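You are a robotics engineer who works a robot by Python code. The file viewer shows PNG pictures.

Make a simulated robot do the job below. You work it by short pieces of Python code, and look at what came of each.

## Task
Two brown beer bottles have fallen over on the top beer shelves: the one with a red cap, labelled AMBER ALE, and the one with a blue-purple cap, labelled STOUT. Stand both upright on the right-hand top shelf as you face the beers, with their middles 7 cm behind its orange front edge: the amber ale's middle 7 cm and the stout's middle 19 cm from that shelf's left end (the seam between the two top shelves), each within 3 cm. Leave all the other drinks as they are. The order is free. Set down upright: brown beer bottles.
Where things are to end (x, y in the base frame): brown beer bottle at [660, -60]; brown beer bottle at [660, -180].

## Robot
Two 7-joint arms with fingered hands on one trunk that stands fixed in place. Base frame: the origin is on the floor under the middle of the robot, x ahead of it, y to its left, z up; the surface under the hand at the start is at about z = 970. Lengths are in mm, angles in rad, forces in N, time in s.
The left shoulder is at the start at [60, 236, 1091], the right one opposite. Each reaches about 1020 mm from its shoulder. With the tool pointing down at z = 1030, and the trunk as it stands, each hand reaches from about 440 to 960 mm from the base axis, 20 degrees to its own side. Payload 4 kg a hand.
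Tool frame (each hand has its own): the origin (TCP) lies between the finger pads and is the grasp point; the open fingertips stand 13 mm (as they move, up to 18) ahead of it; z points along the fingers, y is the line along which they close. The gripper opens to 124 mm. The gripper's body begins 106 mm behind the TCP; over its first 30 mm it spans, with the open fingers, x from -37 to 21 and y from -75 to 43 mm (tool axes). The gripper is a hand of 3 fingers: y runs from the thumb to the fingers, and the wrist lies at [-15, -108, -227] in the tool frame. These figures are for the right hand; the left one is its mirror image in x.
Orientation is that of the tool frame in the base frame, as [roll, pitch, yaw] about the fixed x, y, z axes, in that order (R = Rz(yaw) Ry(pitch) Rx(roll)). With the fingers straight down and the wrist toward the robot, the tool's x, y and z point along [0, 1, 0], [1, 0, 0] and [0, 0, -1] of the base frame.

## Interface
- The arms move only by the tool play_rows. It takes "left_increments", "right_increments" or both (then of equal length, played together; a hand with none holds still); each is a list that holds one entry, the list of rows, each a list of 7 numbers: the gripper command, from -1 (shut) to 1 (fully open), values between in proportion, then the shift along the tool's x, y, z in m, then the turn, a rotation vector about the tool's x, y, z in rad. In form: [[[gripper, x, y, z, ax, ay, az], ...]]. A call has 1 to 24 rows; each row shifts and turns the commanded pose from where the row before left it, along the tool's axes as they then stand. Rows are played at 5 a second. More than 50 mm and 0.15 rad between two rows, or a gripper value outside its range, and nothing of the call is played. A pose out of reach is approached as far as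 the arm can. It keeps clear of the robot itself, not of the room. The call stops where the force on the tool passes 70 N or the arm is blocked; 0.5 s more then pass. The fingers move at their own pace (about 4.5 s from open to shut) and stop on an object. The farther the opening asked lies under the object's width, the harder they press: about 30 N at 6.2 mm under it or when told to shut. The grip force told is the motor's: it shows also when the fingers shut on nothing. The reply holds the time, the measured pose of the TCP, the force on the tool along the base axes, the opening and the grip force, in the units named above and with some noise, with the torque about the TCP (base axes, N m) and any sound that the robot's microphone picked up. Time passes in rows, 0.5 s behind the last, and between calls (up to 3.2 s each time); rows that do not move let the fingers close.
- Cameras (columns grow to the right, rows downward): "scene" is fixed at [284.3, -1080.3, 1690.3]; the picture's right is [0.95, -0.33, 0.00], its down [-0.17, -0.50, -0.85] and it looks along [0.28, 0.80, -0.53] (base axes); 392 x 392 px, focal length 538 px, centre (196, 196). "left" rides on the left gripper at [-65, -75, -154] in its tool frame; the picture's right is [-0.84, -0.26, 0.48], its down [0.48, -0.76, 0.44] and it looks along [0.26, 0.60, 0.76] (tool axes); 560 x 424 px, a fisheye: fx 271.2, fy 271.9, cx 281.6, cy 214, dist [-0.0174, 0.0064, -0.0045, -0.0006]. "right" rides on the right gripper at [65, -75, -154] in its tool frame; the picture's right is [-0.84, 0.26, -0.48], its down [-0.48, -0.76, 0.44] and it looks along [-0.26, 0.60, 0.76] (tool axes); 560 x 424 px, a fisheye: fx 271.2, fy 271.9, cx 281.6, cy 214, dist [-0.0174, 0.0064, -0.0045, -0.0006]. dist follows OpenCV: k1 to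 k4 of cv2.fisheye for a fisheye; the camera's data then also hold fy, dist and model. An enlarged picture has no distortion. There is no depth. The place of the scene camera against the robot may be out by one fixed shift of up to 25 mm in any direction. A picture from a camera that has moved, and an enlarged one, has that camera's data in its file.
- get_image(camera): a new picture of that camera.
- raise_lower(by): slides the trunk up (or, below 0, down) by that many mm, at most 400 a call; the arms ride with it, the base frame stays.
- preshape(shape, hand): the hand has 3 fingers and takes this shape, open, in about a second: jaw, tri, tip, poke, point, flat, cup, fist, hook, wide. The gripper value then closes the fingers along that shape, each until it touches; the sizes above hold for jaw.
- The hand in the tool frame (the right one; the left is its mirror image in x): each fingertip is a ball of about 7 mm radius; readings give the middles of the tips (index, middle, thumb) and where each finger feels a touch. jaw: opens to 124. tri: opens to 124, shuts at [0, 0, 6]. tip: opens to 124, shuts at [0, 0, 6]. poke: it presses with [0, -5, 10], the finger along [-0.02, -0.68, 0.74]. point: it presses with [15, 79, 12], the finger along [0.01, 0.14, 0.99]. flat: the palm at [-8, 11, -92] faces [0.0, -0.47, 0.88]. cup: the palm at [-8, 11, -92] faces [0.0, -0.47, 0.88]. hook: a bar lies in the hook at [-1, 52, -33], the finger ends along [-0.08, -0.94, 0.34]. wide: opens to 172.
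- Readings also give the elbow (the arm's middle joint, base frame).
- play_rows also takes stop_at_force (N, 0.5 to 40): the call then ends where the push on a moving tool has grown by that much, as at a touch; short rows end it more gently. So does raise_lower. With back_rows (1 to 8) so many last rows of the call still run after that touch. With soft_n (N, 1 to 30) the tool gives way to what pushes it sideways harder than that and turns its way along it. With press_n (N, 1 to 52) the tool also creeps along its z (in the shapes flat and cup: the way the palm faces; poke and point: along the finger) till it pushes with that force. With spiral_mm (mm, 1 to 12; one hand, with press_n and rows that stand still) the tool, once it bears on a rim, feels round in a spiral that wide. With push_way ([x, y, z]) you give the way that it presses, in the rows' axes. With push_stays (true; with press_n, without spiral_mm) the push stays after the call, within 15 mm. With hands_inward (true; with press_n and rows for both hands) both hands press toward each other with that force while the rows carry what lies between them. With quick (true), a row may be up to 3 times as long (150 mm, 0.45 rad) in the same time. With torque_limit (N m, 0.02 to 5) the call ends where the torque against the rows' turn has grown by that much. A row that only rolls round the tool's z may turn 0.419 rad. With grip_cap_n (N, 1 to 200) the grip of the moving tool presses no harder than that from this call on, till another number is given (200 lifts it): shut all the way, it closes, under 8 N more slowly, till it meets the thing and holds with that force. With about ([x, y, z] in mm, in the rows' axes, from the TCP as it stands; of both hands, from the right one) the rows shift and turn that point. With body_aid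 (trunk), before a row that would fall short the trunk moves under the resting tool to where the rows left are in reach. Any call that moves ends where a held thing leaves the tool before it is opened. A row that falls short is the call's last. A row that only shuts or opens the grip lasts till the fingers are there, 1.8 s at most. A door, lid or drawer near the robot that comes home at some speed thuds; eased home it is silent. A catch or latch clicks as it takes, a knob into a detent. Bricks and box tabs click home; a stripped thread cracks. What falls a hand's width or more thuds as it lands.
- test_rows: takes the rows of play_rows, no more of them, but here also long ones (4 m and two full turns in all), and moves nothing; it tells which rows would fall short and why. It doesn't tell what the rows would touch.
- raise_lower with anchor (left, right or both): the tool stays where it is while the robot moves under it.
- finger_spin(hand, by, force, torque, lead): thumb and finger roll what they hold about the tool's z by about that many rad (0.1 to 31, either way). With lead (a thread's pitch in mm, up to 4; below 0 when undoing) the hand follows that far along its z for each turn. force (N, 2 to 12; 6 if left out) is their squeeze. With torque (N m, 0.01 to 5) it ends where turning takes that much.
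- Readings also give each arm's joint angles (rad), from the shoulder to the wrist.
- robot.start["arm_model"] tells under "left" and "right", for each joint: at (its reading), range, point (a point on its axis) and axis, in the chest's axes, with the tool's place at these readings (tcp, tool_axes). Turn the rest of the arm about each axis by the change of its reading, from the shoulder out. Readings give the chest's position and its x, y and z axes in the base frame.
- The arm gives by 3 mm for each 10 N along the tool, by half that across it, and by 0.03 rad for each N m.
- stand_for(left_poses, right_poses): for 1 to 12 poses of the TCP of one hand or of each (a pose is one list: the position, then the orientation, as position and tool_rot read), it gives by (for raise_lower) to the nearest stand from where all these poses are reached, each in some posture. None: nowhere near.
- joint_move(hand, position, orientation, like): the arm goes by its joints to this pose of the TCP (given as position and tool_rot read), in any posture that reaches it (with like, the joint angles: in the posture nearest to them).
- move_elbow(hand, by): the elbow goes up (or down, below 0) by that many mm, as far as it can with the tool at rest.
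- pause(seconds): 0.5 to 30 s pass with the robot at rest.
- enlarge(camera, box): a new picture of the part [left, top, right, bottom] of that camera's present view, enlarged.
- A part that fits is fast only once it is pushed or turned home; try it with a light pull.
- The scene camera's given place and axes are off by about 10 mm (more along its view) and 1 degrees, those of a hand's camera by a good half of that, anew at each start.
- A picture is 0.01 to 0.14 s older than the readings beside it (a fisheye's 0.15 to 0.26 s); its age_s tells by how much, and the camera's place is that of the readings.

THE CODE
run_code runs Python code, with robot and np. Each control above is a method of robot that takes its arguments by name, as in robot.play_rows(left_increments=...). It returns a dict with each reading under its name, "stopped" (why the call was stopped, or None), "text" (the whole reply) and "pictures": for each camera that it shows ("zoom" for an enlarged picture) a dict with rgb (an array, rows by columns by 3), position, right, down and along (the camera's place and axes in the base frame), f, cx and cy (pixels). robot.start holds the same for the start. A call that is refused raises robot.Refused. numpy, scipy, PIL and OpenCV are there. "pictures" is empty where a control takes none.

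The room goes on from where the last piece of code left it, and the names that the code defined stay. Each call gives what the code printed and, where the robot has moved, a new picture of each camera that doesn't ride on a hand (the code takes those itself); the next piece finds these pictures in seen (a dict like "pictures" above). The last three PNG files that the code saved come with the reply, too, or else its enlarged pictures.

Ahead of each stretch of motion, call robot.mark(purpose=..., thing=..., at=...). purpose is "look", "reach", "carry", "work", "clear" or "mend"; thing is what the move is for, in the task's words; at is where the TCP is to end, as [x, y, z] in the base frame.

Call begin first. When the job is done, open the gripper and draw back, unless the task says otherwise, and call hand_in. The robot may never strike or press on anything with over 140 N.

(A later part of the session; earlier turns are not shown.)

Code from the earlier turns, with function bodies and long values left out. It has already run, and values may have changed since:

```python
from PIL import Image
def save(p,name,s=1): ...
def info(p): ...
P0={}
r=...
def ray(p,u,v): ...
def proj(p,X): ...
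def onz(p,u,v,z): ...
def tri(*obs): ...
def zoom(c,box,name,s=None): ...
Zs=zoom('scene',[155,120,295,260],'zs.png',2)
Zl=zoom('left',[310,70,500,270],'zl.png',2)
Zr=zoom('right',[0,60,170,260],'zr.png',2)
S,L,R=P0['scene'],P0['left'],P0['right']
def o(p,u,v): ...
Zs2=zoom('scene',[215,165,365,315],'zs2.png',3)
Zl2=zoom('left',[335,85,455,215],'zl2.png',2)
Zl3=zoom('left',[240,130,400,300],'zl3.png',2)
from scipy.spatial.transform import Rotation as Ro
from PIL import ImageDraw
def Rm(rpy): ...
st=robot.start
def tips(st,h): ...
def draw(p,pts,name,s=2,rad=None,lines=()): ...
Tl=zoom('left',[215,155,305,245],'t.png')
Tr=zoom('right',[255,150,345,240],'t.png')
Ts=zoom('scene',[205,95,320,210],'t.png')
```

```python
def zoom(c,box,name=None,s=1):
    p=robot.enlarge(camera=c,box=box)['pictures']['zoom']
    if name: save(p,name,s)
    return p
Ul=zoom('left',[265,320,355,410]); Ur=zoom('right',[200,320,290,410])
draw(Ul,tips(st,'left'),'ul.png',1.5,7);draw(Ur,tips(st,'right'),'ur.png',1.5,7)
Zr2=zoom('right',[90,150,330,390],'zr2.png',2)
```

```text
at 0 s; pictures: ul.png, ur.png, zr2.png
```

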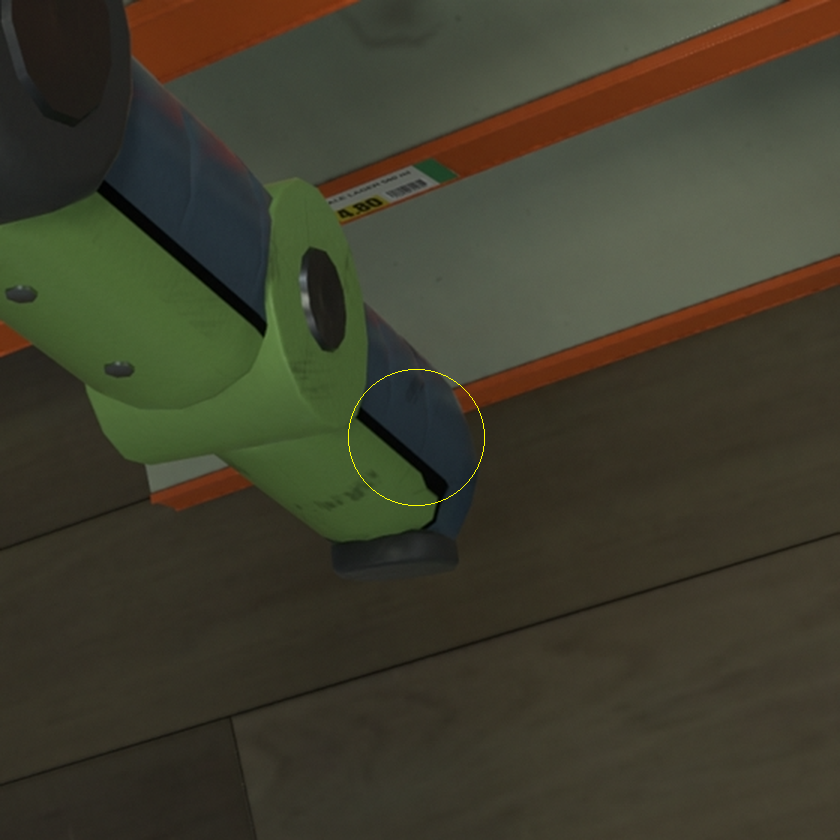

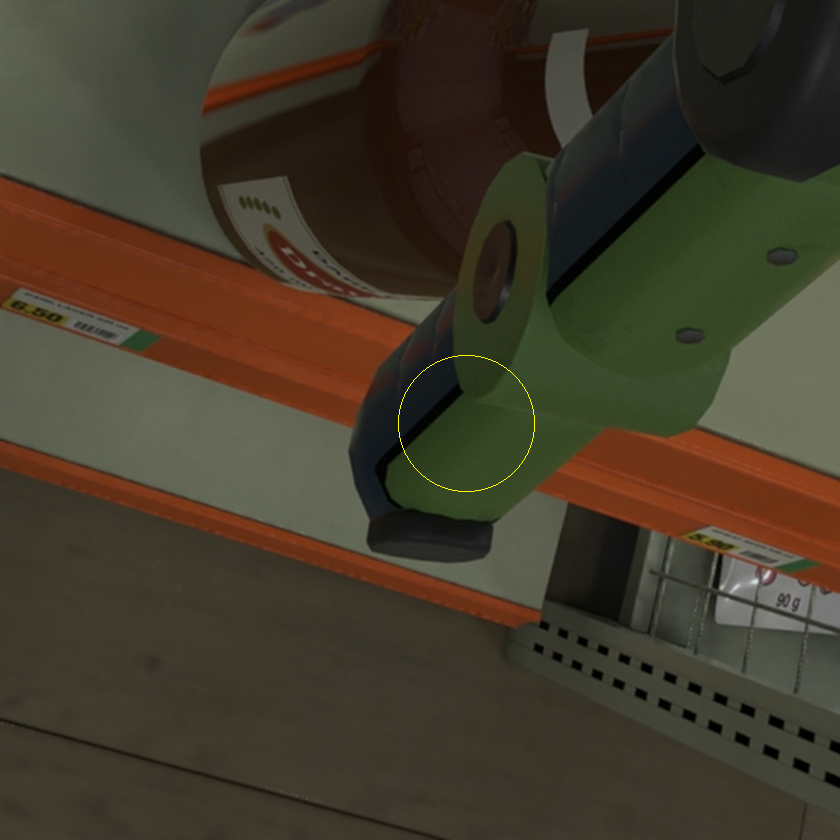

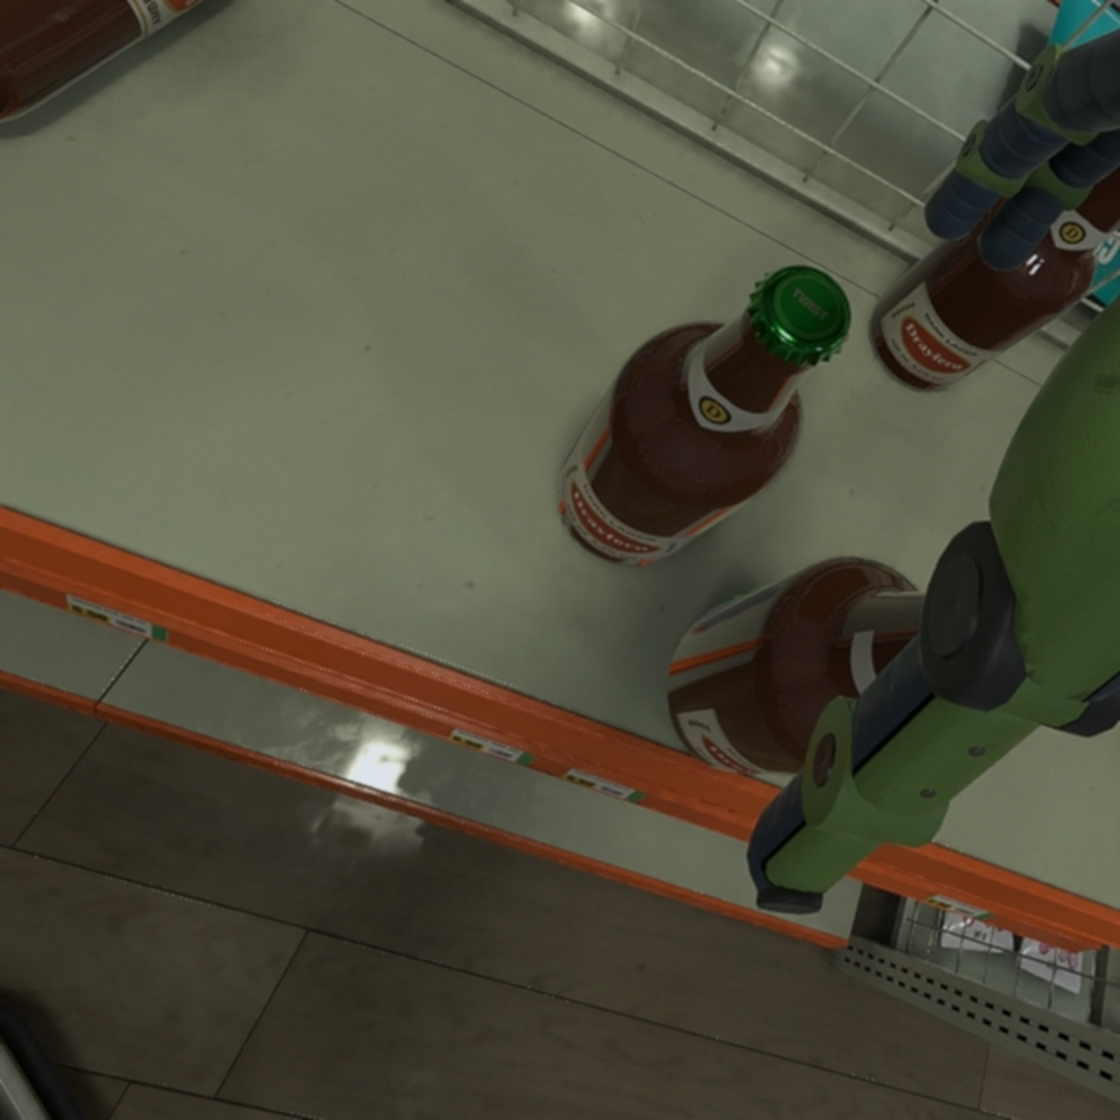

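```python
from scipy.optimize import least_squares
Rt={'left':Rm(st['left_tool_rot']),'right':Rm(st['right_tool_rot']),'scene':np.eye(3)}
for p in (S,Zs,Zs2,Ts): p['cam']='scene'; p['Rt']=np.eye(3)
for p in (L,Zl,Zl2,Zl3,Tl,Ul): p['cam']='left'; p['Rt']=Rt['left']
for p in (R,Zr,Zr2,Tr,Ur): p['cam']='right'; p['Rt']=Rt['right']
CI={'scene':0,'left':1,'right':2}
def corr(p,C=None):
    C=CAL if C is None else C
    c=C[CI[p['cam']]]; q=dict(p); Q=Ro.from_rotvec(p['Rt']@c[3:]).as_matrix()
    q['position']=p['position']+p['Rt']@c[:3]
    for k in('right','down','along'): q[k]=Q@p[k]
    return q
def ob(p,u,v,s=2): return (p,u/s,v/s)
tl,tr=tips(st,'left'),tips(st,'right')
known=[(tl[0],ob(Tl,507,434,1.5),.8),(tl[1],ob(Tl,354,525,1.5),.8),(tl[2],ob(Ul,400,465,1.5),1.5),
(tr[0],ob(Tr,291,468,1.5),.8),(tr[1],ob(Tr,443,559,1.5),.8),(tr[2],ob(Ur,427,447,1.5),1.5),
(tr[0],ob(Ts,570,450),1.2),(tr[1],ob(Ts,599,478),1.2),(tr[2],ob(Ts,103,533),1.5)]
pts={'seamT':[ob(Zs,143,458),ob(Zl,694,877),ob(Zr,262,1043)],
'seamB':[ob(Zs,128,519),ob(Zl,697,928),ob(Zr,281,1068)],
'red':[ob(Zs,213,376),ob(Zl2,918,995),ob(Zr,283,961)],
'blue':[ob(Zs,73,305),ob(Zl,436,984)],
'can':[ob(Zs,619,86),ob(Zl,140,332),ob(Zr,472,631)],
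'A':[ob(Zs2,453,97,3),ob(Zr2,808,304)],
'C':[ob(S,746,387),ob(R,703,364)],
'Lg':[ob(S,359,188),ob(Zl3,328,320)],
'al1':[ob(Zs2,272,40,3),ob(Zl2,580,390),ob(Zr,516,809)],
'al2':[ob(Zs2,425,19,3),ob(Zl2,475,260),ob(Zr,578,776)],
'sl1':[ob(Zs,492,232),ob(Zl2,312,547),ob(Zr,431,759)],
'sl2':[ob(Zl2,401,703),ob(Zr,341,794)],
'sl3':[ob(Zl2,202,795),ob(Zr,270,747)]}
front=[ob(Zl,125,1118),ob(Zl,1120,676),ob(Zl3,470,1118),ob(Zr2,0,504),ob(Zr2,690,755),ob(Zr2,1120,902),ob(Zs,0,195),ob(Zs,335,783),ob(Zs2,250,1174,3),ob(Zr,30,952),ob(Zr,497,1118)]
back=[ob(Zl2,0,684),ob(Zl2,1120,8),ob(Zl,1075,0),ob(Zr2,335,0),ob(Zr2,1040,385),ob(Zs2,507,207,3),ob(Zs2,993,755,3)]
seam=[ob(Zl,608,785),ob(Zl,690,870),ob(Zs,155,456),ob(Zs,395,417),ob(Zr,275,1035),ob(Zr,420,928)]
def BA():
    names=list(pts)
    x0=np.concatenate([np.zeros(18),[965,600,860,15,0]]+[tri(*pts[n])[0] for n in names])
    def res(x):
        C=x[:18].reshape(3,6); zs,xf,xb,ys,yaw=x[18:23]; out=[]
        out+=list(C[0,:3]/14)+list(C[0,3:]/.012)
        for i in(1,2): out+=list(C[i,:3]/4)+list(C[i,3:]/.007)
        def e(X,o_,sg):
            q=corr(o_[0],C); a,d=ray(q,o_[1],o_[2]); v=X-a; return list((v-d*(v@d))/sg)
        for X,o_,sg in known: out+=e(X,o_,sg)
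        for i,n in enumerate(names):
            for o_ in pts[n]: out+=e(x[23+3*i:26+3*i],o_,2 if (o_[0] is S or o_[0] is R) else .8)
        ey=np.array([-np.sin(yaw),np.cos(yaw),0]); ex=np.array([np.cos(yaw),np.sin(yaw),0])
        for obs,P,D in((front,[xf,0,zs],ey),(back,[xb,0,zs],ey),(seam,[600,ys,zs],ex)):
            for o_ in obs:
                a,d=ray(corr(o_[0],C),o_[1],o_[2]); n=np.cross(d,D); n/=np.linalg.norm(n); out.append((np.array(P)-a)@n/.8)
        return np.array(out)
    s=least_squares(res,x0,loss='soft_l1',x_scale='jac')
    sd=np.sqrt(np.diag(np.linalg.inv(s.jac.T@s.jac)))
    print('cost',s.cost,len(s.fun)); print(s.x[:18].reshape(3,6).round(4)); print('zs,xf,xb,ys,yaw',s.x[18:23].round(3),sd[18:23].round(3))
    PT={n:s.x[23+3*i:26+3*i] for i,n in enumerate(names)}
    for i,n in enumerate(names): print(n,PT[n].round(1),sd[23+3*i:26+3*i].round(1))
    return s.x[:18].reshape(3,6),PT,s.x[18:23]
np.set_printoptions(suppress=True,linewidth=150)
CAL,PT,SH=BA()
```

```text
cost 18.413090421453397 168
[[-2.8719 -7.812   8.8635  0.0026  0.0036  0.0131]
 [-1.5323  1.6557  0.7037  0.0014 -0.0037 -0.0043]
 [ 1.9688  0.6772 -5.2352 -0.0034 -0.0045  0.0104]]
zs,xf,xb,ys,yaw [968.893 606.125 861.246  15.899  -0.001] [2.64  1.597 2.867 1.267 0.003]
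seamT [602.2  15.9 969.4] [1.7 1.3 2.6]
seamB [594.8  16.4 938.3] [1.8 1.3 2.8]
red [ 638.9   24.3 1001.2] [1.7 1.2 2.4]
blue [ 595.8  107.5 1001. ] [1.8 1.3 2.8]
can [ 855.3   72.  1092. ] [2.4 1.3 2.4]
A [ 696.3 -291.7 1190.8] [1.  0.9 1.3]
C [ 840.2 -404.1 1191.1] [2.5 2.1 2.3]
Lg [ 658.   191.9 1186.4] [2.7 1.3 2.9]
al1 [ 782.4    2.7 1035.9] [2.  1.2 2.4]
al2 [ 834.1   -2.  1037. ] [2.2 1.3 2.5]
sl1 [ 789.3   63.4 1029.5] [2.2 1.3 2.6]
sl2 [ 737.    69.4 1029. ] [2.  1.2 2.6]
sl3 [ 744.4  113.6 1027.1] [2.2 1.3 2.7]
at 0 s; pictures: none, as the robot has not moved
```

```python
ZS=969.3
def ldist(o_,P,D):
    a,d=ray(corr(o_[0]),o_[1],o_[2]); n=np.cross(d,D); n/=np.linalg.norm(n); return (np.array(P)-a)@n
def fitlying(cap,sil,surf):
    def res(x):
        D=np.array([np.cos(x[0]),np.sin(x[0]),0]); P=np.array([cap[0],x[1],x[2]]); r=x[3]
        out=[abs(ldist(o_,P,D))-r for o_ in sil]+[x[1]-cap[1],x[2]-cap[2],(x[2]-r-ZS)]
        out+=[np.linalg.norm(np.cross(s-P,D))-r for s in surf]
        return out
    s=least_squares(res,[0,cap[1],cap[2],33]); print(s.x,s.fun.round(1)); x=s.x
    return np.array([cap[0],x[1],x[2]]),np.array([np.cos(x[0]),np.sin(x[0]),0]),x[3]
Ac,Ad,Ar=fitlying(PT['red'],[ob(Zl2,680,388),ob(Zl2,790,515),ob(Zl2,400,585),ob(Zl2,490,722),ob(Zs,480,409),ob(Zs,580,398),ob(Zs,480,264),ob(Zs,600,250),ob(Zr,560,872),ob(Zr,470,786)],[PT['al1'],PT['al2']])
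Sc,Sd,Sr=fitlying(PT['blue'],[ob(Zl2,400,622),ob(Zl2,530,848),ob(Zl2,130,770),ob(Zl2,230,995),ob(Zs,300,207),ob(Zr,220,766),ob(Zr,330,865)],[PT['sl1'],PT['sl2'],PT['sl3']])
prof=[(0,30),(4,33.5),(60,33.5),(128,33.5),(140,29),(150,18),(185,15),(214,13),(215,16),(221,13.5)]
def bottle_lines(base,up):
    up=np.array(up,float); a=np.cross(up,[0.3,0.5,0.8]);a/=np.linalg.norm(a);b=np.cross(up,a)
    return [[base+up*h+r*(a*np.cos(t)+b*np.sin(t)) for t in np.linspace(0,2*np.pi,40)] for h,r in prof]
ln=bottle_lines(Ac+Ad*221,-Ad)+bottle_lines(Sc+Sd*221,-Sd)
PT['B']=onz(corr(Zs2),366/3,304/3,1190.8); print(PT['B'])
for k in('A','B','C','Lg'): ln+=bottle_lines(np.array([*PT[k][:2],ZS]),[0,0,1])
draw(corr(Zl),[],'a.png',2,lines=ln);draw(corr(Zs),[],'b.png',2.5,lines=ln);draw(corr(Zs2),[],'c.png',2.5,lines=ln)
```

```text
[  -0.08711796   24.54375494 1003.36630171   34.19784562] [ 0.4 -0.1  0.1  0.3 -2.1 -1.2 -0.3 -0.4  2.3  1.   0.3  2.2 -0.1 -0.4  0.7]
[  -0.1155675   108.14975546 1002.85530046   33.44352282] [ 0.9  0.1  1.3  0.9 -0.1 -1.8 -2.9  0.6  1.8  0.1  1.2  0.9 -0.3]
[ 637.72591333 -370.22861507 1190.8       ]
at 0 s; pictures: a.png, b.png, c.png
```

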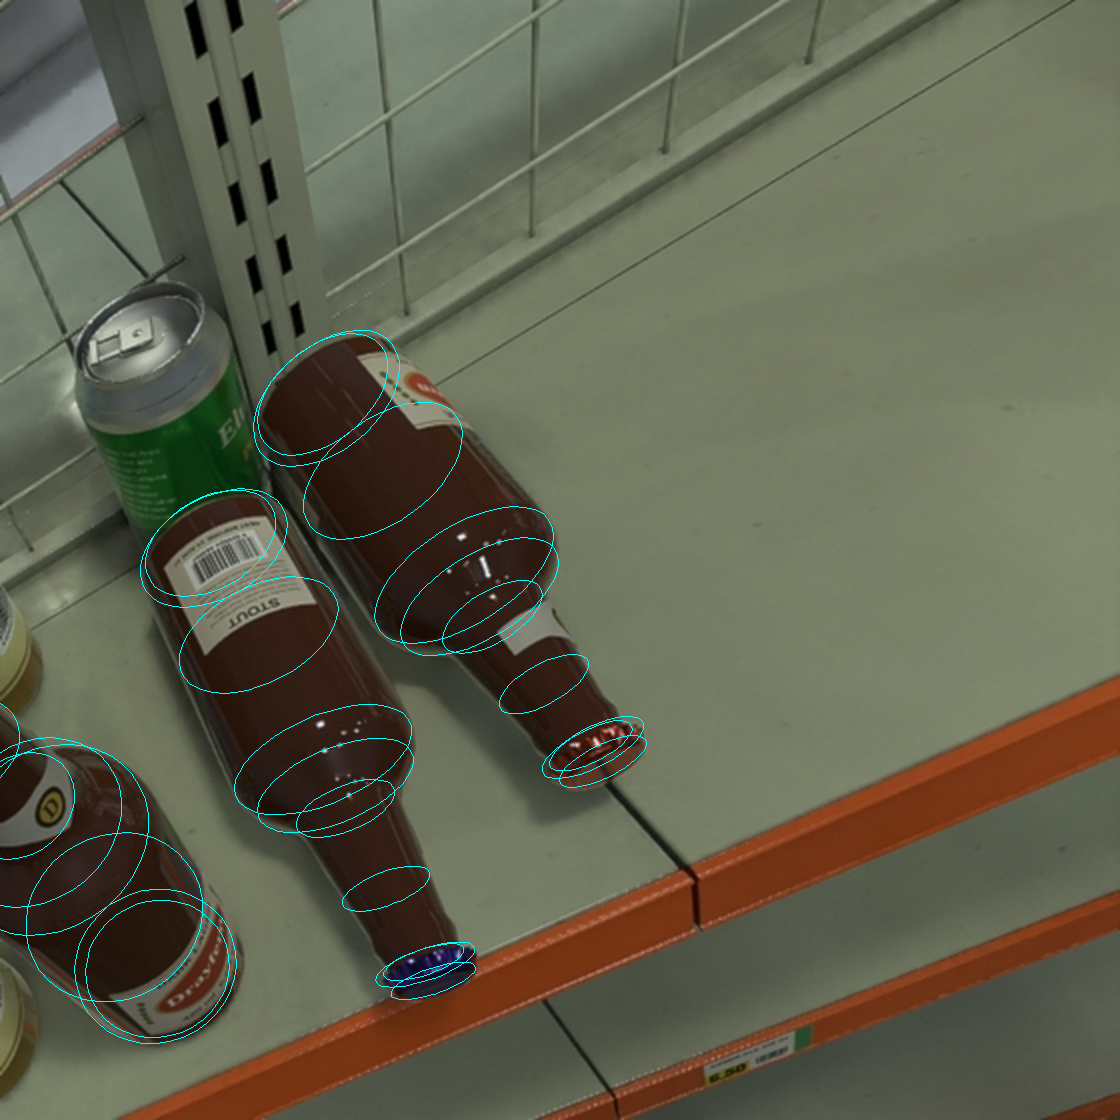

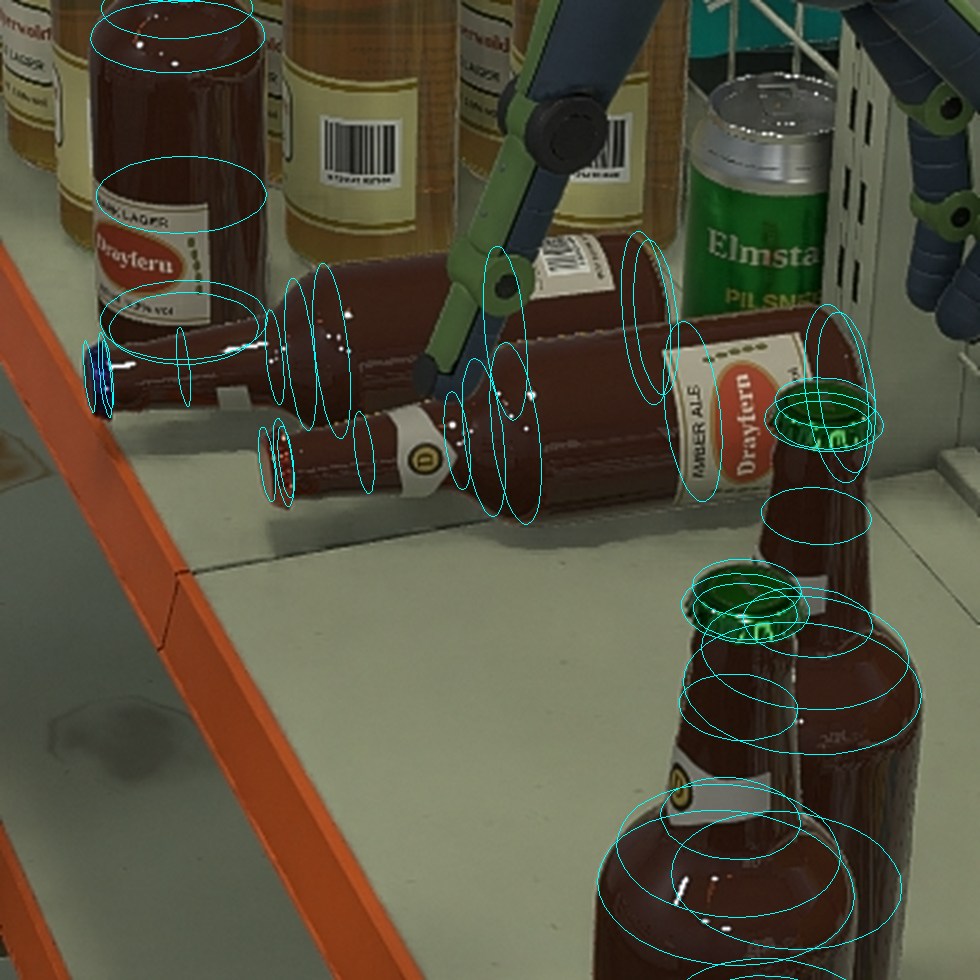

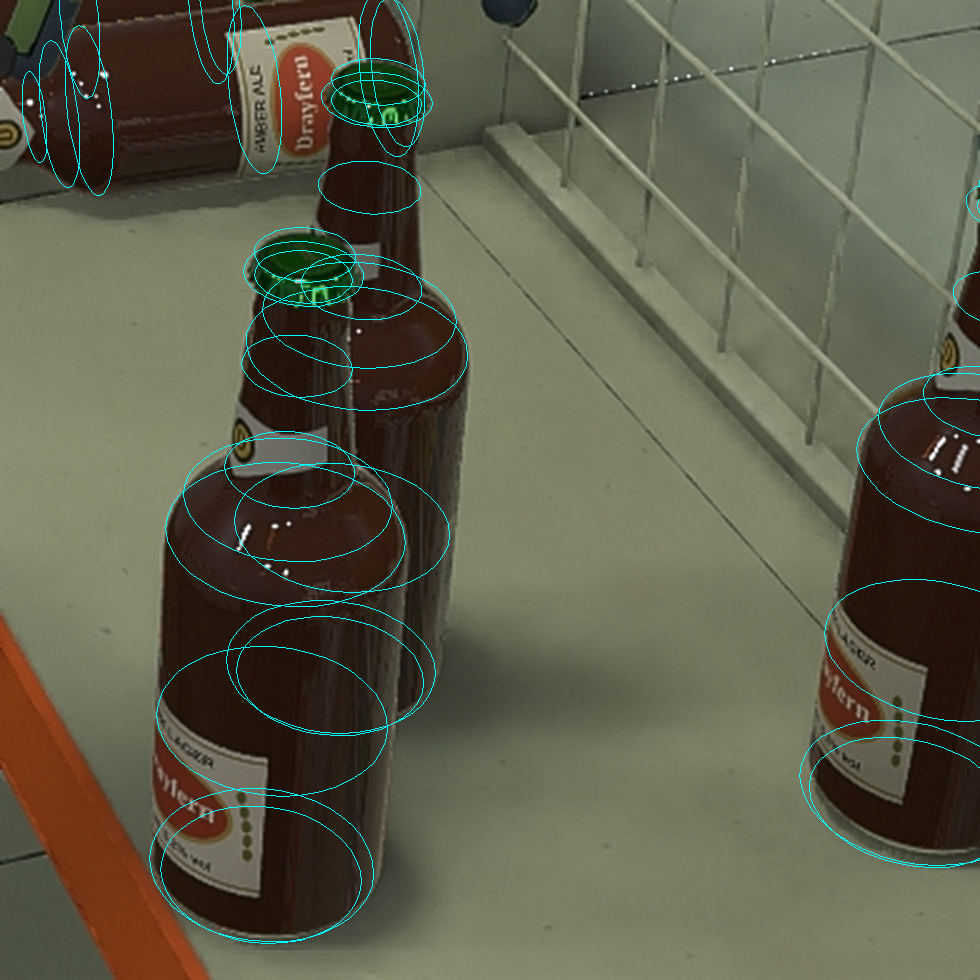

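```python
Zs3=zoom('scene',[130,10,300,180],'zs3.png',3)
Zl4=zoom('left',[120,40,340,260],'zl4.png',2)
```

```text
at 0 s; pictures: zs3.png, zl4.png
```

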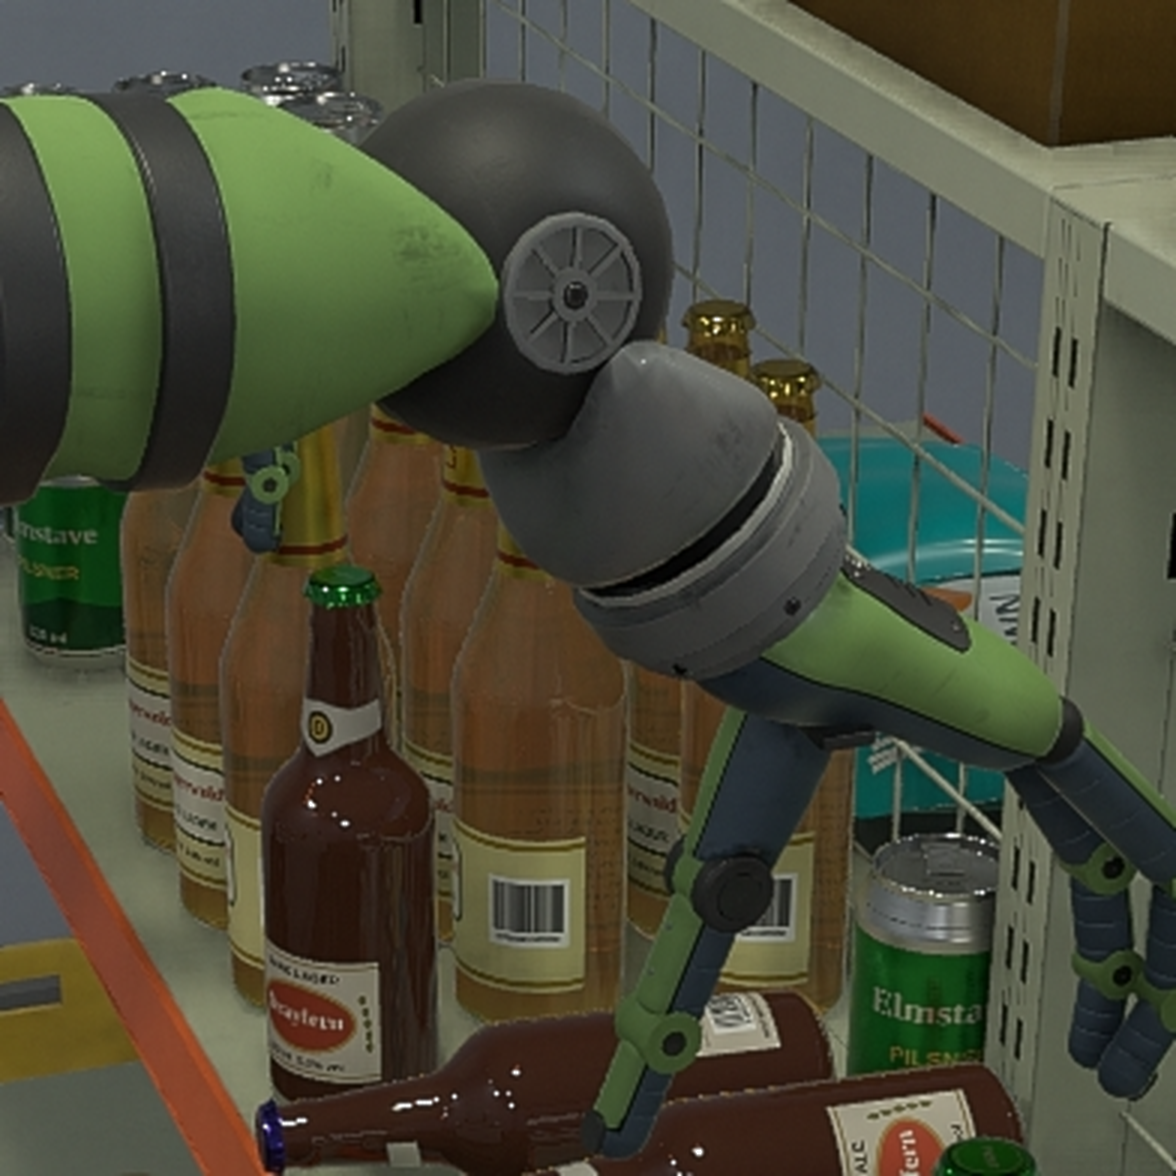

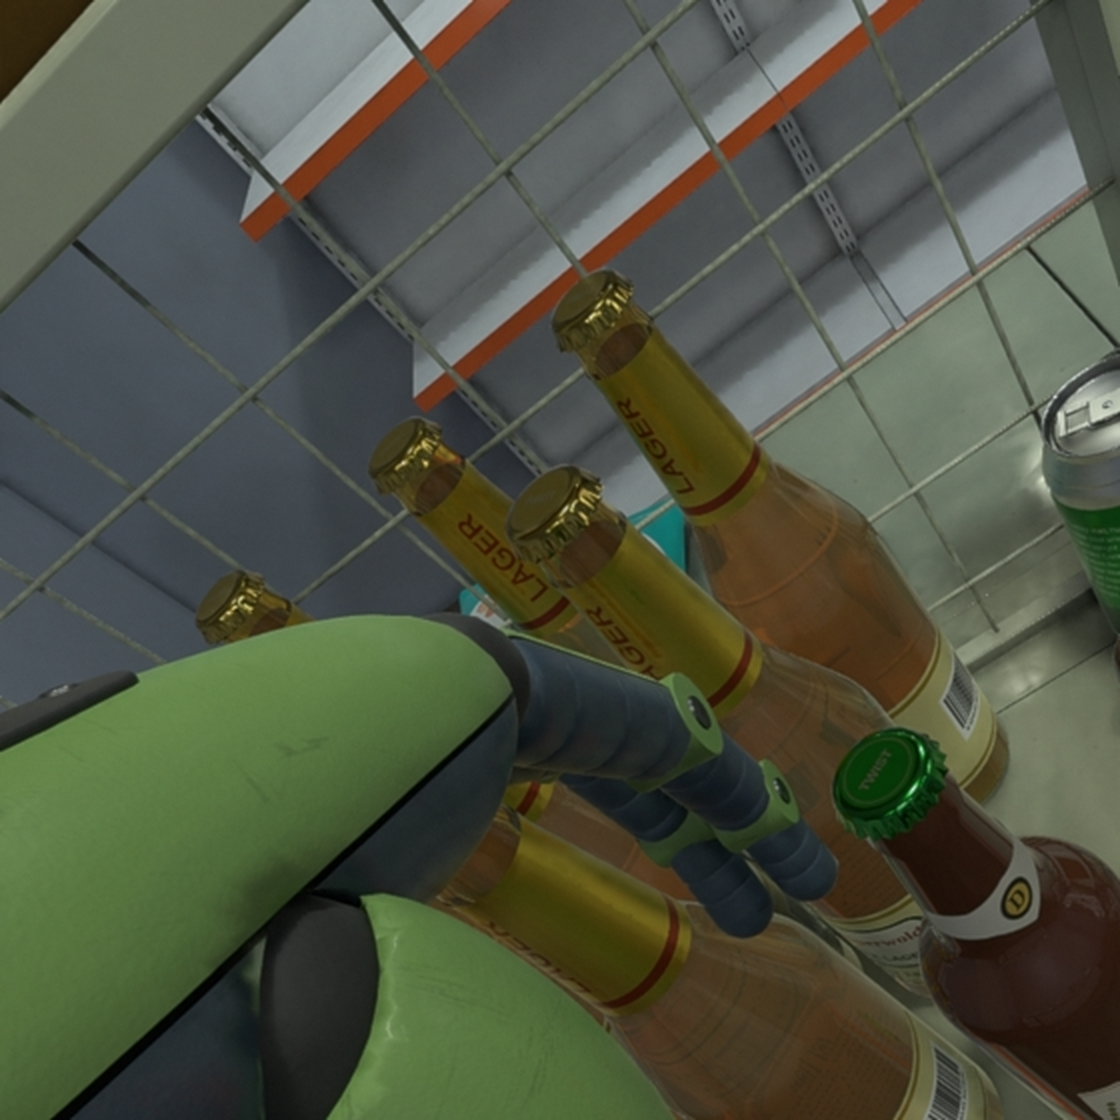

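```python
def oc(p,u,v,s=2): return (corr(p),u/s,v/s)
l1=tri(oc(Zs3,785,369,3),oc(Zl4,583,299)); l2=tri(oc(Zs3,718,309,3),oc(Zl4,398,447)); print(l1,l2)
zt=l1[0][2]
print('l3',onz(*oc(Zl4,545,500),zt), 'ring',tri(oc(Zs3,310,545,3),oc(Zl4,640,945)))
print('post top', onz(*oc(Zs3,1052,188,3),1330), tri(oc(Zs3,1103,297,3),oc(Zr,496,70)))
print('wrist disc',proj(corr(Zs3),[537.7,-331.5,1462.9])*3, 'px/mm',Zs3['f']*3/((np.array([537.7,-331.5,1462.9])-Zs3['position'])@Zs3['along']))
AM=st['arm_model']
def fk(h,q,chest=None):
    m=AM[h]; T=np.eye(4); Ps=[]
    for i in range(7):
        p=np.array(m['point'][i]); a=np.array(m['axis'][i]); a=a/np.linalg.norm(a)
        Ps.append(T[:3,:3]@p+T[:3,3])
        Q=Ro.from_rotvec(a*(q[i]-m['at'][i])).as_matrix(); E=np.eye(4); E[:3,:3]=Q; E[:3,3]=p-Q@p; T=T@E
    c=np.array(st['chest position'] if chest is None else chest)
    return T[:3,:3]@np.array(m['tcp'])+T[:3,3]+c, T[:3,:3]@np.array(m['tool_axes']).T, np.array(Ps)+c
for h in('left','right'): print(fk(h,AM[h]['at']))
r=robot.test_rows(left_increments=[[[1,0,0,-0.05,0,0,0]]]); print(r)
```

```text
Traceback (most recent call last):
  File "code10", line 3, in <module>
    l1=tri(oc(Zs3,785,369,3),oc(Zl4,583,299)); l2=tri(oc(Zs3,718,309,3),oc(Zl4,398,447)); print(l1,l2)
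           ~~^^^^^^^^^^^^^^^
  File "code10", line 2, in oc
    def oc(p,u,v,s=2): return (corr(p),u/s,v/s)
                               ~~~~^^^
  File "code7", line 10, in corr
    c=C[CI[p['cam']]]; q=dict(p); Q=Ro.from_rotvec(p['Rt']@c[3:]).as_matrix()
           ~^^^^^^^
KeyError: 'cam'
at 0 s; pictures: none, as the robot has not moved
```

```python
Zs3['cam']='scene';Zs3['Rt']=np.eye(3);Zl4['cam']='left';Zl4['Rt']=Rt['left']
l1=tri(oc(Zs3,785,369,3),oc(Zl4,583,299)); l2=tri(oc(Zs3,718,309,3),oc(Zl4,398,447)); print(l1,l2)
zt=l1[0][2]
print('l3',onz(*oc(Zl4,545,500),zt), 'ring',tri(oc(Zs3,310,545,3),oc(Zl4,640,945)))
print('post top', onz(*oc(Zs3,1052,188,3),1330), tri(oc(Zs3,1103,297,3),oc(Zr,496,70)))
print('wrist disc',proj(corr(Zs3),[537.7,-331.5,1462.9])*3, 'px/mm',Zs3['f']*3/((np.array([537.7,-331.5,1462.9])-Zs3['position'])@Zs3['along']))
AM=st['arm_model']
def fk(h,q,chest=None):
    m=AM[h]; T=np.eye(4); Ps=[]
    for i in range(7):
        p=np.array(m['point'][i]); a=np.array(m['axis'][i]); a=a/np.linalg.norm(a)
        Ps.append(T[:3,:3]@p+T[:3,3])
        Q=Ro.from_rotvec(a*(q[i]-m['at'][i])).as_matrix(); E=np.eye(4); E[:3,:3]=Q; E[:3,3]=p-Q@p; T=T@E
    c=np.array(st['chest position'] if chest is None else chest)
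    return T[:3,:3]@np.array(m['tcp'])+T[:3,3]+c, T[:3,:3]@np.array(m['tool_axes']).T, np.array(Ps)+c
for h in('left','right'): print(fk(h,AM[h]['at']))
r=robot.test_rows(left_increments=[[[1,0,0,-0.05,0,0,0]]]); print(r)
```

```text
(array([ 842.5,  210.4, 1241.8]), [0.2, 0.2]) (array([ 846.3,  289.8, 1241.5]), [0.5, 0.5])
l3 [ 750.25087486  234.69830331 1241.8       ] ring (array([ 668.6,  278.5, 1166.7]), [1.4, 1.4])
post top [ 903.3054955   118.01786376 1330.        ] (array([ 860.7,   -6.7, 1330.8]), [0.2, 0.2])
wrist disc [487.47493202 266.0601066 ] px/mm 4.7069941325765825
(array([ 557.9,  218.8, 1208.3]), array([[ 0.0002,  1.    ,  0.0019],
       [ 1.    , -0.0002, -0.0002],
       [-0.0002,  0.0019, -1.    ]]), array([[  60. ,  177.2,  928.8],
       [  59.8,  236.2, 1090.4],
       [  60.6,  276.9, 1202.6],
       [ 100.2,  360.9, 1467.9],
       [ 219.8,  326.8, 1482. ],
       [ 449.9,  234. , 1434.8],
       [ 492.1,  234. , 1379. ]]))
(array([ 645.2, -316.4, 1237.2]), array([[ 0.0002,  1.    ,  0.002 ],
       [ 1.    , -0.0002, -0.0002],
       [-0.0002,  0.002 , -1.    ]]), array([[  60. , -176. ,  928.8],
       [  59.8, -234.9, 1090.5],
       [  79.8, -275.6, 1200.8],
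       [ 165.2, -364.6, 1453.4],
       [ 287.2, -363.3, 1481.5],
       [ 537.1, -331.5, 1463.7],
       [ 579.4, -331.5, 1407.8]]))
{'stopped': None, 'text': 'every row is in reach\nleft fingertips at the last pose, as now bent (base frame): [[628.0, 210.0, 1253.0], [628.0, 227.0, 1253.0], [490.0, 218.0, 1256.0]]', 'every row is in reach': '', 'left fingertips at the last pose, as now bent (base frame)': [[628.0, 210.0, 1253.0], [628.0, 227.0, 1253.0], [490.0, 218.0, 1256.0]], 'pictures': {}}
at 0 s; pictures: scene
```

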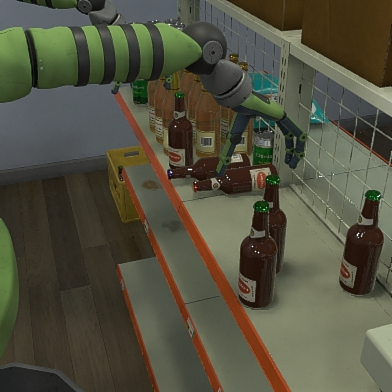

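```python
from scipy.interpolate import CubicSpline, PchipInterpolator
from scipy.spatial.transform import RotationSpline, Slerp
ZS=970.0; BL=219.; BR=33.5
Abase=Ac+Ad*BL; Sbase=Sc+Sd*BL
def Rgrasp(h,D,t):
    lft=np.cross([0,0,1],D); up=np.array([0,0,1.]); s=1 if h=='right' else -1
    x=-D*s; y=s*lft*np.cos(t)-up*np.sin(t); return np.column_stack([x,y,np.cross(x,y)])
def Rplace(h,a):
    x=np.array([0,0,1. if h=='right' else -1.]); z=np.array([np.cos(a),np.sin(a),0]); return np.column_stack([x,np.cross(z,x),z])
def bez(Ps,s):
    Ps=[np.array(p,float) for p in Ps]
    while len(Ps)>1: Ps=[a*(1-s)+b*s for a,b in zip(Ps[:-1],Ps[1:])]
    return Ps[0]
def sm(x): x=np.clip(x,0,1); return x*x*(3-2*x)
def rint(R0,R1,f): return R0@Ro.from_rotvec(Ro.from_matrix(R0.T@R1).as_rotvec()*f).as_matrix()
def path(Ps,R0,R1,n,r0=0,r1=1,ease=.25):
    ss=np.linspace(0,1,400); X=np.array([bez(Ps,s) for s in ss]); ff=lambda s: sm((s-r0)/(r1-r0)) if (r0>0 or r1<1) else s
    ang=Ro.from_matrix(R0.T@R1).magnitude()
    c=np.r_[0,np.cumsum(np.hypot(np.linalg.norm(np.diff(X,axis=0),axis=1)/50,np.diff(ff(ss))*ang/.15)+1e-9)]; c/=c[-1]
    tt=(np.arange(n)+.5)/n; v=np.minimum(1,np.minimum(tt,1-tt)/ease) if ease else np.ones(n); u=np.cumsum(v)/v.sum()
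    return [(bez(Ps,s),rint(R0,R1,ff(s))) for s in np.interp(u,c,ss)]
def rows(p0,R0,poses,g):
    out=[]; g=np.broadcast_to(g,len(poses))
    for (p,Rr),gi in zip(poses,g):
        out.append([float(gi)]+[float(v) for v in R0.T@(p-p0)/1000]+[float(v) for v in Ro.from_matrix(R0.T@Rr).as_rotvec()]); p0,R0=p,Rr
    return out
def mx(rw): a=np.array(rw); return round(np.linalg.norm(a[:,1:4],axis=1).max()*1000,1),round(np.linalg.norm(a[:,4:],axis=1).max(),3)
def ik(h,q,p,Rr,chest=None):
    q0=np.array(q); rg=np.array(AM[h]['range'])
    def res(q):
        a,b,_=fk(h,q,chest); return np.r_[(a-p),300*Ro.from_matrix(b.T@Rr).as_rotvec(),2*(q-q0)]
    s=least_squares(res,np.clip(q0,rg[:,0]+1e-3,rg[:,1]-1e-3),bounds=(rg[:,0],rg[:,1])); return s.x,np.linalg.norm(s.fun[:6])
prof=[(0,31),(3,33.5),(128,33.5),(140,29),(150,18),(185,15),(212,13),(213,16),(219,13.5)]
lprof=[(0,37),(150,37),(195,20),(272,15)]; cprof=[(0,33),(122,33)]
def sdf(X,base,up,pf):
    v=X-base; hh=v@up; r=np.linalg.norm(v-np.outer(hh,up),axis=1); H=np.linspace(0,pf[-1][0],120); Rr=np.interp(H,*zip(*pf))
    return np.hypot(hh[:,None]-H,np.maximum(r[:,None]-Rr,0)).min(1)
UP=np.array([0,0,1.])
OB={k:(np.array([*PT[k][:2],ZS]),UP,prof) for k in('A','B','C','Lg')}
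OB['can']=(np.array([855,72,ZS]),UP,cprof)
for i,xy in enumerate([(842,210),(750,235),(668,278),(846,290),(755,315),(670,360)]): OB['lag%d'%i]=(np.array([*xy,ZS]),UP,lprof)
OB['amber']=(Abase,-Ad,prof); OB['stout']=(Sbase,-Sd,prof)
def seg(a,b,r0,r1,n=6): return [(np.array(a)*(1-s)+np.array(b)*s,r0*(1-s)+r1*s) for s in np.linspace(0,1,n)]
def handsph(h,gap):
    y=gap/2+7; out={}; k=(69-y)
    out['fing']=sum([seg([x0,y,8],[x1,y+12,-11],7,9)+seg([x1,y+12,-11],[x2,82-.55*k,-44],9,9)+seg([x2,82-.55*k,-44],[x2,38,-88],9,11) for x0,x1,x2 in((8,10,14),(-9,-12,-18))],[])
    out['thumb']=seg([0,-y,6],[0,-y+6,-22],8.5,10)+seg([0,-y+6,-22],[0,-42+.4*k,-62],10,14)+seg([0,-42+.4*k,-62],[0,-25,-110],14,20)
    out['palm']=seg([-5,25,-105],[-15,-66,-171],27,34)+seg([-15,-66,-171],[-15,-108,-227],34,41)
    out['cam']=[(np.array([65,-75,-154.]),25)]
    m=np.array([1 if h=='right' else -1,1,1])
    return {k:(np.array([c*m for c,r in v]),np.array([r for c,r in v])) for k,v in out.items()}
def check(h,q,poses,gap,skip=(),held=None,chest=None,every=1):
    gap=np.broadcast_to(gap,len(poses))
    for i,(p,Rr) in enumerate(poses):
        q,e=ik(h,q,p,Rr,chest); J=fk(h,q,chest)[2]
        parts={k:(c@Rr.T+p,r) for k,(c,r) in handsph(h,gap[i]).items()}
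        v=seg(J[5],J[4],43,52,10); parts['fore']=(np.array([c for c,r in v]),np.array([r for c,r in v]))
        if held is not None:
            b,u=held; c=np.array(sum(bottle_lines(Rr@b+p,Rr@u),[])); parts['bot']=(c,np.zeros(len(c)))
        ds=[]
        for k,(c,r) in parts.items():
            for n,o_ in OB.items():
                if n not in skip: ds.append(((sdf(c,*o_)-r).min(),k,n))
            ds.append(((861-c[:,0]-r).min(),k,'back')); ds.append(((np.hypot(np.maximum(595-c[:,0],0),np.maximum(c[:,2]-ZS,0))-r).min(),k,'shelf'))
        ds.sort()
        if i%every==0 or i==len(poses)-1: print(i,p.round(0),q.round(2),'e%.1f'%e,'elb',J[3].round(0),[(int(round(d)),k,n) for d,k,n in ds[:3]])
    return q
pR=np.array(st['right_position']); RR=Rm(st['right_tool_rot']); qR=np.array(st['right_joint angles'])
hg=100; tS=np.radians(15); RgS=Rgrasp('right',Sd,tS); gS=Sbase-Sd*hg-RgS[:,2]*6
preS=gS+np.array([0,-8,85])
p1=path([pR,pR+[10,170,25],preS+[0,-60,130],preS],RR,RgS,20,0.02,.9)
q=check('right',qR,p1,np.linspace(124,84,20),every=2)
p2=path([preS,gS+[0,0,40],gS],RgS,RgS,8); q=check('right',q,p2,84)
RpS=Rplace('right',np.radians(15)); plS=np.array([665,-177,ZS+hg])-RpS[:,2]*6
p3=path([gS,gS+[-5,-5,130],[680,20,1190],plS+[0,30,110],plS+[0,0,25]],RgS,RpS,24,.15,.9)
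q=check('right',q,p3,67,skip=('stout',),held=(np.array([-hg,0,6.]),np.array([1.,0,0])))
print(mx(rows(pR,RR,p1,0)),mx(rows(gS,RgS,p3,0)))
print(robot.test_rows(right_increments=[rows(pR,RR,p1[3::4]+p2[-1:]+p3[1::2]+[(plS,RpS),(plS-RpS[:,2]*90,RpS)],0)])['text'])
```

```text
0 [ 648. -312. 1237.] [ 0.01  0.18  0.11  1.5  -0.47  0.87  0.18] e0.0 elb [ 169. -364. 1453.] [(34, 'fing', 'A'), (73, 'thumb', 'B'), (82, 'fing', 'B')]
2 [ 651. -276. 1241.] [-0.05  0.2   0.13  1.5  -0.52  0.89  0.24] e0.0 elb [ 177. -356. 1453.] [(38, 'fing', 'A'), (97, 'thumb', 'B'), (102, 'thumb', 'A')]
4 [ 658. -216. 1244.] [-0.1   0.27  0.18  1.44 -0.51  0.93  0.2 ] e0.0 elb [ 200. -343. 1449.] [(74, 'fing', 'A'), (111, 'thumb', 'A'), (111, 'fing', 'back')]
6 [ 667. -159. 1241.] [-0.12  0.37  0.26  1.35 -0.47  0.99  0.02] e0.0 elb [ 235. -328. 1437.] [(103, 'fing', 'back'), (127, 'thumb', 'A'), (135, 'fing', 'A')]
8 [ 677. -111. 1233.] [-0.14  0.48  0.33  1.22 -0.42  1.08 -0.18] e0.0 elb [ 273. -310. 1420.] [(99, 'fing', 'back'), (128, 'palm', 'back'), (145, 'thumb', 'A')]
10 [ 686.  -66. 1221.] [-0.16  0.62  0.4   1.08 -0.4   1.19 -0.38] e0.0 elb [ 314. -285. 1395.] [(100, 'fing', 'back'), (121, 'palm', 'back'), (163, 'fing', 'can')]
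12 [ 695.  -23. 1203.] [-0.21  0.78  0.45  0.89 -0.4   1.33 -0.59] e0.0 elb [ 353. -248. 1362.] [(105, 'fing', 'back'), (117, 'palm', 'back'), (131, 'fing', 'Lg')]
14 [ 705.   23. 1175.] [-0.29  0.96  0.48  0.65 -0.41  1.48 -0.78] e0.0 elb [ 386. -193. 1317.] [(77, 'fing', 'Lg'), (108, 'fing', 'can'), (108, 'fing', 'lag1')]
16 [ 713.   66. 1130.] [-0.36  1.12  0.48  0.48 -0.43  1.53 -0.89] e0.0 elb [ 403. -144. 1274.] [(42, 'fing', 'Lg'), (53, 'fing', 'lag1'), (67, 'palm', 'Lg')]
18 [ 714.   86. 1098.] [-0.36  1.15  0.48  0.54 -0.43  1.46 -0.87] e0.0 elb [ 406. -140. 1266.] [(21, 'fing', 'Lg'), (26, 'fing', 'lag1'), (43, 'fing', 'stout')]
19 [ 714.   88. 1094.] [-0.36  1.15  0.48  0.55 -0.43  1.44 -0.86] e0.0 elb [ 407. -141. 1265.] [(19, 'fing', 'Lg'), (24, 'fing', 'lag1'), (40, 'fing', 'stout')]
0 [ 714.   89. 1090.] [-0.35  1.15  0.48  0.56 -0.43  1.43 -0.86] e0.0 elb [ 407. -142. 1265.] [(18, 'fing', 'Lg'), (24, 'fing', 'lag1'), (37, 'fing', 'stout')]
1 [ 714.   90. 1080.] [-0.34  1.14  0.48  0.6  -0.43  1.4  -0.86] e0.0 elb [ 408. -146. 1265.] [(14, 'fing', 'Lg'), (22, 'fing', 'lag1'), (29, 'fing', 'stout')]
2 [ 714.   92. 1065.] [-0.33  1.14  0.48  0.64 -0.43  1.36 -0.85] e0.0 elb [ 410. -150. 1264.] [(12, 'fing', 'Lg'), (20, 'fing', 'stout'), (20, 'fing', 'lag1')]
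3 [ 714.   94. 1051.] [-0.32  1.14  0.47  0.68 -0.44  1.33 -0.85] e0.0 elb [ 411. -154. 1262.] [(12, 'fing', 'Lg'), (12, 'fing', 'stout'), (18, 'fing', 'lag1')]
4 [ 714.   95. 1037.] [-0.31  1.15  0.47  0.72 -0.44  1.29 -0.84] e0.0 elb [ 413. -157. 1260.] [(7, 'fing', 'stout'), (11, 'fing', 'Lg'), (15, 'thumb', 'amber')]
5 [ 714.   96. 1023.] [-0.3   1.15  0.47  0.75 -0.44  1.26 -0.84] e0.0 elb [ 415. -160. 1258.] [(6, 'fing', 'stout'), (7, 'thumb', 'amber'), (11, 'fing', 'Lg')]
6 [ 714.   96. 1012.] [-0.29  1.15  0.47  0.77 -0.44  1.24 -0.84] e0.0 elb [ 416. -163. 1255.] [(3, 'thumb', 'amber'), (7, 'thumb', 'stout'), (8, 'fing', 'stout')]
7 [ 714.   96. 1009.] [-0.29  1.15  0.47  0.78 -0.44  1.23 -0.84] e0.0 elb [ 417. -163. 1255.] [(2, 'thumb', 'amber'), (5, 'thumb', 'stout'), (9, 'fing', 'stout')]
0 [ 714.   96. 1014.] [-0.29  1.15  0.47  0.77 -0.44  1.24 -0.84] e0.0 elb [ 416. -163. 1256.] [(5, 'bot', 'shelf'), (7, 'bot', 'amber'), (7, 'thumb', 'amber')]
1 [ 713.   94. 1030.] [-0.3   1.14  0.47  0.75 -0.44  1.27 -0.84] e0.0 elb [ 414. -161. 1261.] [(8, 'bot', 'amber'), (11, 'bot', 'can'), (12, 'fing', 'Lg')]
2 [ 711.   90. 1057.] [-0.31  1.12  0.48  0.71 -0.43  1.32 -0.84] e0.0 elb [ 409. -161. 1269.] [(12, 'fing', 'Lg'), (12, 'bot', 'can'), (15, 'bot', 'amber')]
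3 [ 706.   77. 1091.] [-0.3   1.07  0.49  0.73 -0.42  1.35 -0.83] e0.0 elb [ 402. -172. 1286.] [(15, 'bot', 'can'), (21, 'fing', 'Lg'), (30, 'bot', 'amber')]
4 [ 702.   65. 1111.] [-0.23  0.97  0.51  0.87 -0.37  1.24 -0.75] e0.0 elb [ 392. -211. 1311.] [(17, 'bot', 'can'), (38, 'bot', 'amber'), (43, 'fing', 'Lg')]
5 [ 698.   53. 1124.] [-0.14  0.86  0.54  1.04 -0.3   1.07 -0.67] e0.0 elb [ 377. -254. 1333.] [(28, 'bot', 'can'), (45, 'bot', 'amber'), (58, 'bot', 'back')]
6 [ 695.   40. 1134.] [-0.04  0.76  0.57  1.22 -0.22  0.87 -0.61] e0.0 elb [ 356. -296. 1351.] [(46, 'bot', 'can'), (51, 'bot', 'amber'), (63, 'bot', 'back')]
7 [ 692.   29. 1142.] [ 0.07  0.68  0.61  1.38 -0.13  0.68 -0.56] e0.0 elb [ 334. -330. 1365.] [(57, 'bot', 'amber'), (65, 'bot', 'can'), (69, 'bot', 'back')]
8 [ 689.   17. 1148.] [ 0.18  0.61  0.67  1.53 -0.03  0.47 -0.54] e0.0 elb [ 312. -361. 1373.] [(63, 'bot', 'amber'), (76, 'bot', 'back'), (84, 'bot', 'Lg')]
9 [ 687.    5. 1152.] [ 0.31  0.57  0.77  1.68  0.06  0.27 -0.52] e0.0 elb [ 294. -389. 1375.] [(69, 'bot', 'amber'), (84, 'bot', 'Lg'), (85, 'bot', 'back')]
10 [ 684.   -7. 1156.] [ 0.47  0.56  0.91  1.81  0.11  0.06 -0.5 ] e0.0 elb [ 281. -419. 1368.] [(74, 'bot', 'amber'), (89, 'bot', 'Lg'), (94, 'bot', 'back')]
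11 [ 682.  -18. 1159.] [ 0.61  0.59  1.04  1.93  0.12 -0.16 -0.43] e0.0 elb [ 273. -445. 1355.] [(79, 'bot', 'amber'), (99, 'bot', 'Lg'), (103, 'bot', 'back')]
12 [ 679.  -31. 1161.] [ 0.7   0.62  1.13  2.04  0.12 -0.38 -0.35] e0.0 elb [ 269. -465. 1342.] [(82, 'bot', 'amber'), (103, 'bot', 'shelf'), (113, 'bot', 'back')]
13 [ 677.  -43. 1162.] [ 0.75  0.65  1.18  2.14  0.12 -0.61 -0.26] e0.0 elb [ 270. -478. 1328.] [(85, 'bot', 'amber'), (97, 'bot', 'shelf'), (121, 'thumb', 'amber')]
14 [ 675.  -56. 1162.] [ 0.77  0.7   1.2   2.21  0.14 -0.84 -0.18] e0.0 elb [ 277. -485. 1314.] [(89, 'bot', 'amber'), (92, 'bot', 'shelf'), (121, 'bot', 'A')]
15 [ 672.  -70. 1161.] [ 0.75  0.75  1.21  2.27  0.16 -1.07 -0.1 ] e0.0 elb [ 290. -487. 1298.] [(88, 'bot', 'shelf'), (92, 'bot', 'amber'), (113, 'bot', 'A')]
16 [ 670.  -85. 1159.] [ 0.72  0.82  1.21  2.31  0.19 -1.3  -0.03] e0.0 elb [ 308. -485. 1279.] [(84, 'bot', 'shelf'), (95, 'bot', 'amber'), (104, 'fing', 'A')]
17 [ 668. -101. 1155.] [ 0.68  0.89  1.2   2.33  0.22 -1.52  0.06] e0.0 elb [ 328. -478. 1259.] [(80, 'bot', 'shelf'), (90, 'fing', 'A'), (98, 'bot', 'amber')]
18 [ 665. -117. 1150.] [ 0.65  0.95  1.2   2.33  0.24 -1.7   0.13] e0.0 elb [ 346. -471. 1238.] [(74, 'fing', 'A'), (76, 'bot', 'shelf'), (96, 'bot', 'A')]
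19 [ 663. -133. 1143.] [ 0.63  1.01  1.21  2.33  0.26 -1.82  0.2 ] e0.0 elb [ 359. -466. 1220.] [(61, 'fing', 'A'), (71, 'bot', 'shelf'), (89, 'bot', 'A')]
20 [ 661. -150. 1132.] [ 0.64  1.05  1.2   2.33  0.26 -1.9   0.26] e0.0 elb [ 364. -468. 1204.] [(49, 'fing', 'A'), (62, 'bot', 'shelf'), (78, 'bot', 'A')]
21 [ 660. -168. 1114.] [ 0.68  1.06  1.17  2.35  0.22 -1.9   0.29] e0.0 elb [ 358. -480. 1195.] [(33, 'fing', 'A'), (44, 'bot', 'shelf'), (62, 'bot', 'A')]
22 [ 659. -177. 1100.] [ 0.7   1.07  1.14  2.36  0.18 -1.89  0.31] e0.0 elb [ 355. -486. 1188.] [(27, 'fing', 'A'), (30, 'bot', 'shelf'), (54, 'bot', 'A')]
23 [ 659. -179. 1095.] [ 0.7   1.07  1.13  2.36  0.17 -1.89  0.31] e0.0 elb [ 355. -487. 1185.] [(25, 'bot', 'shelf'), (26, 'fing', 'A'), (52, 'bot', 'A')]
(np.float64(31.8), np.float64(0.125)) (np.float64(35.8), np.float64(0.193))
right hand would fall short: row 20 (row 20: joint 4, 6 at its end (1 is at the shoulder); short by 15.0 mm and 0.0 rad; the last pose is in reach with the trunk moved by 100.0 mm; with body_aid the robot looks for a place from which the rows are in reach)
right fingertips at the last pose, as now bent (base frame): [[594.0, -267.0, 1078.0], [594.0, -267.0, 1061.0], [556.0, -134.0, 1070.0]]
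at 0 s; pictures: scene
```

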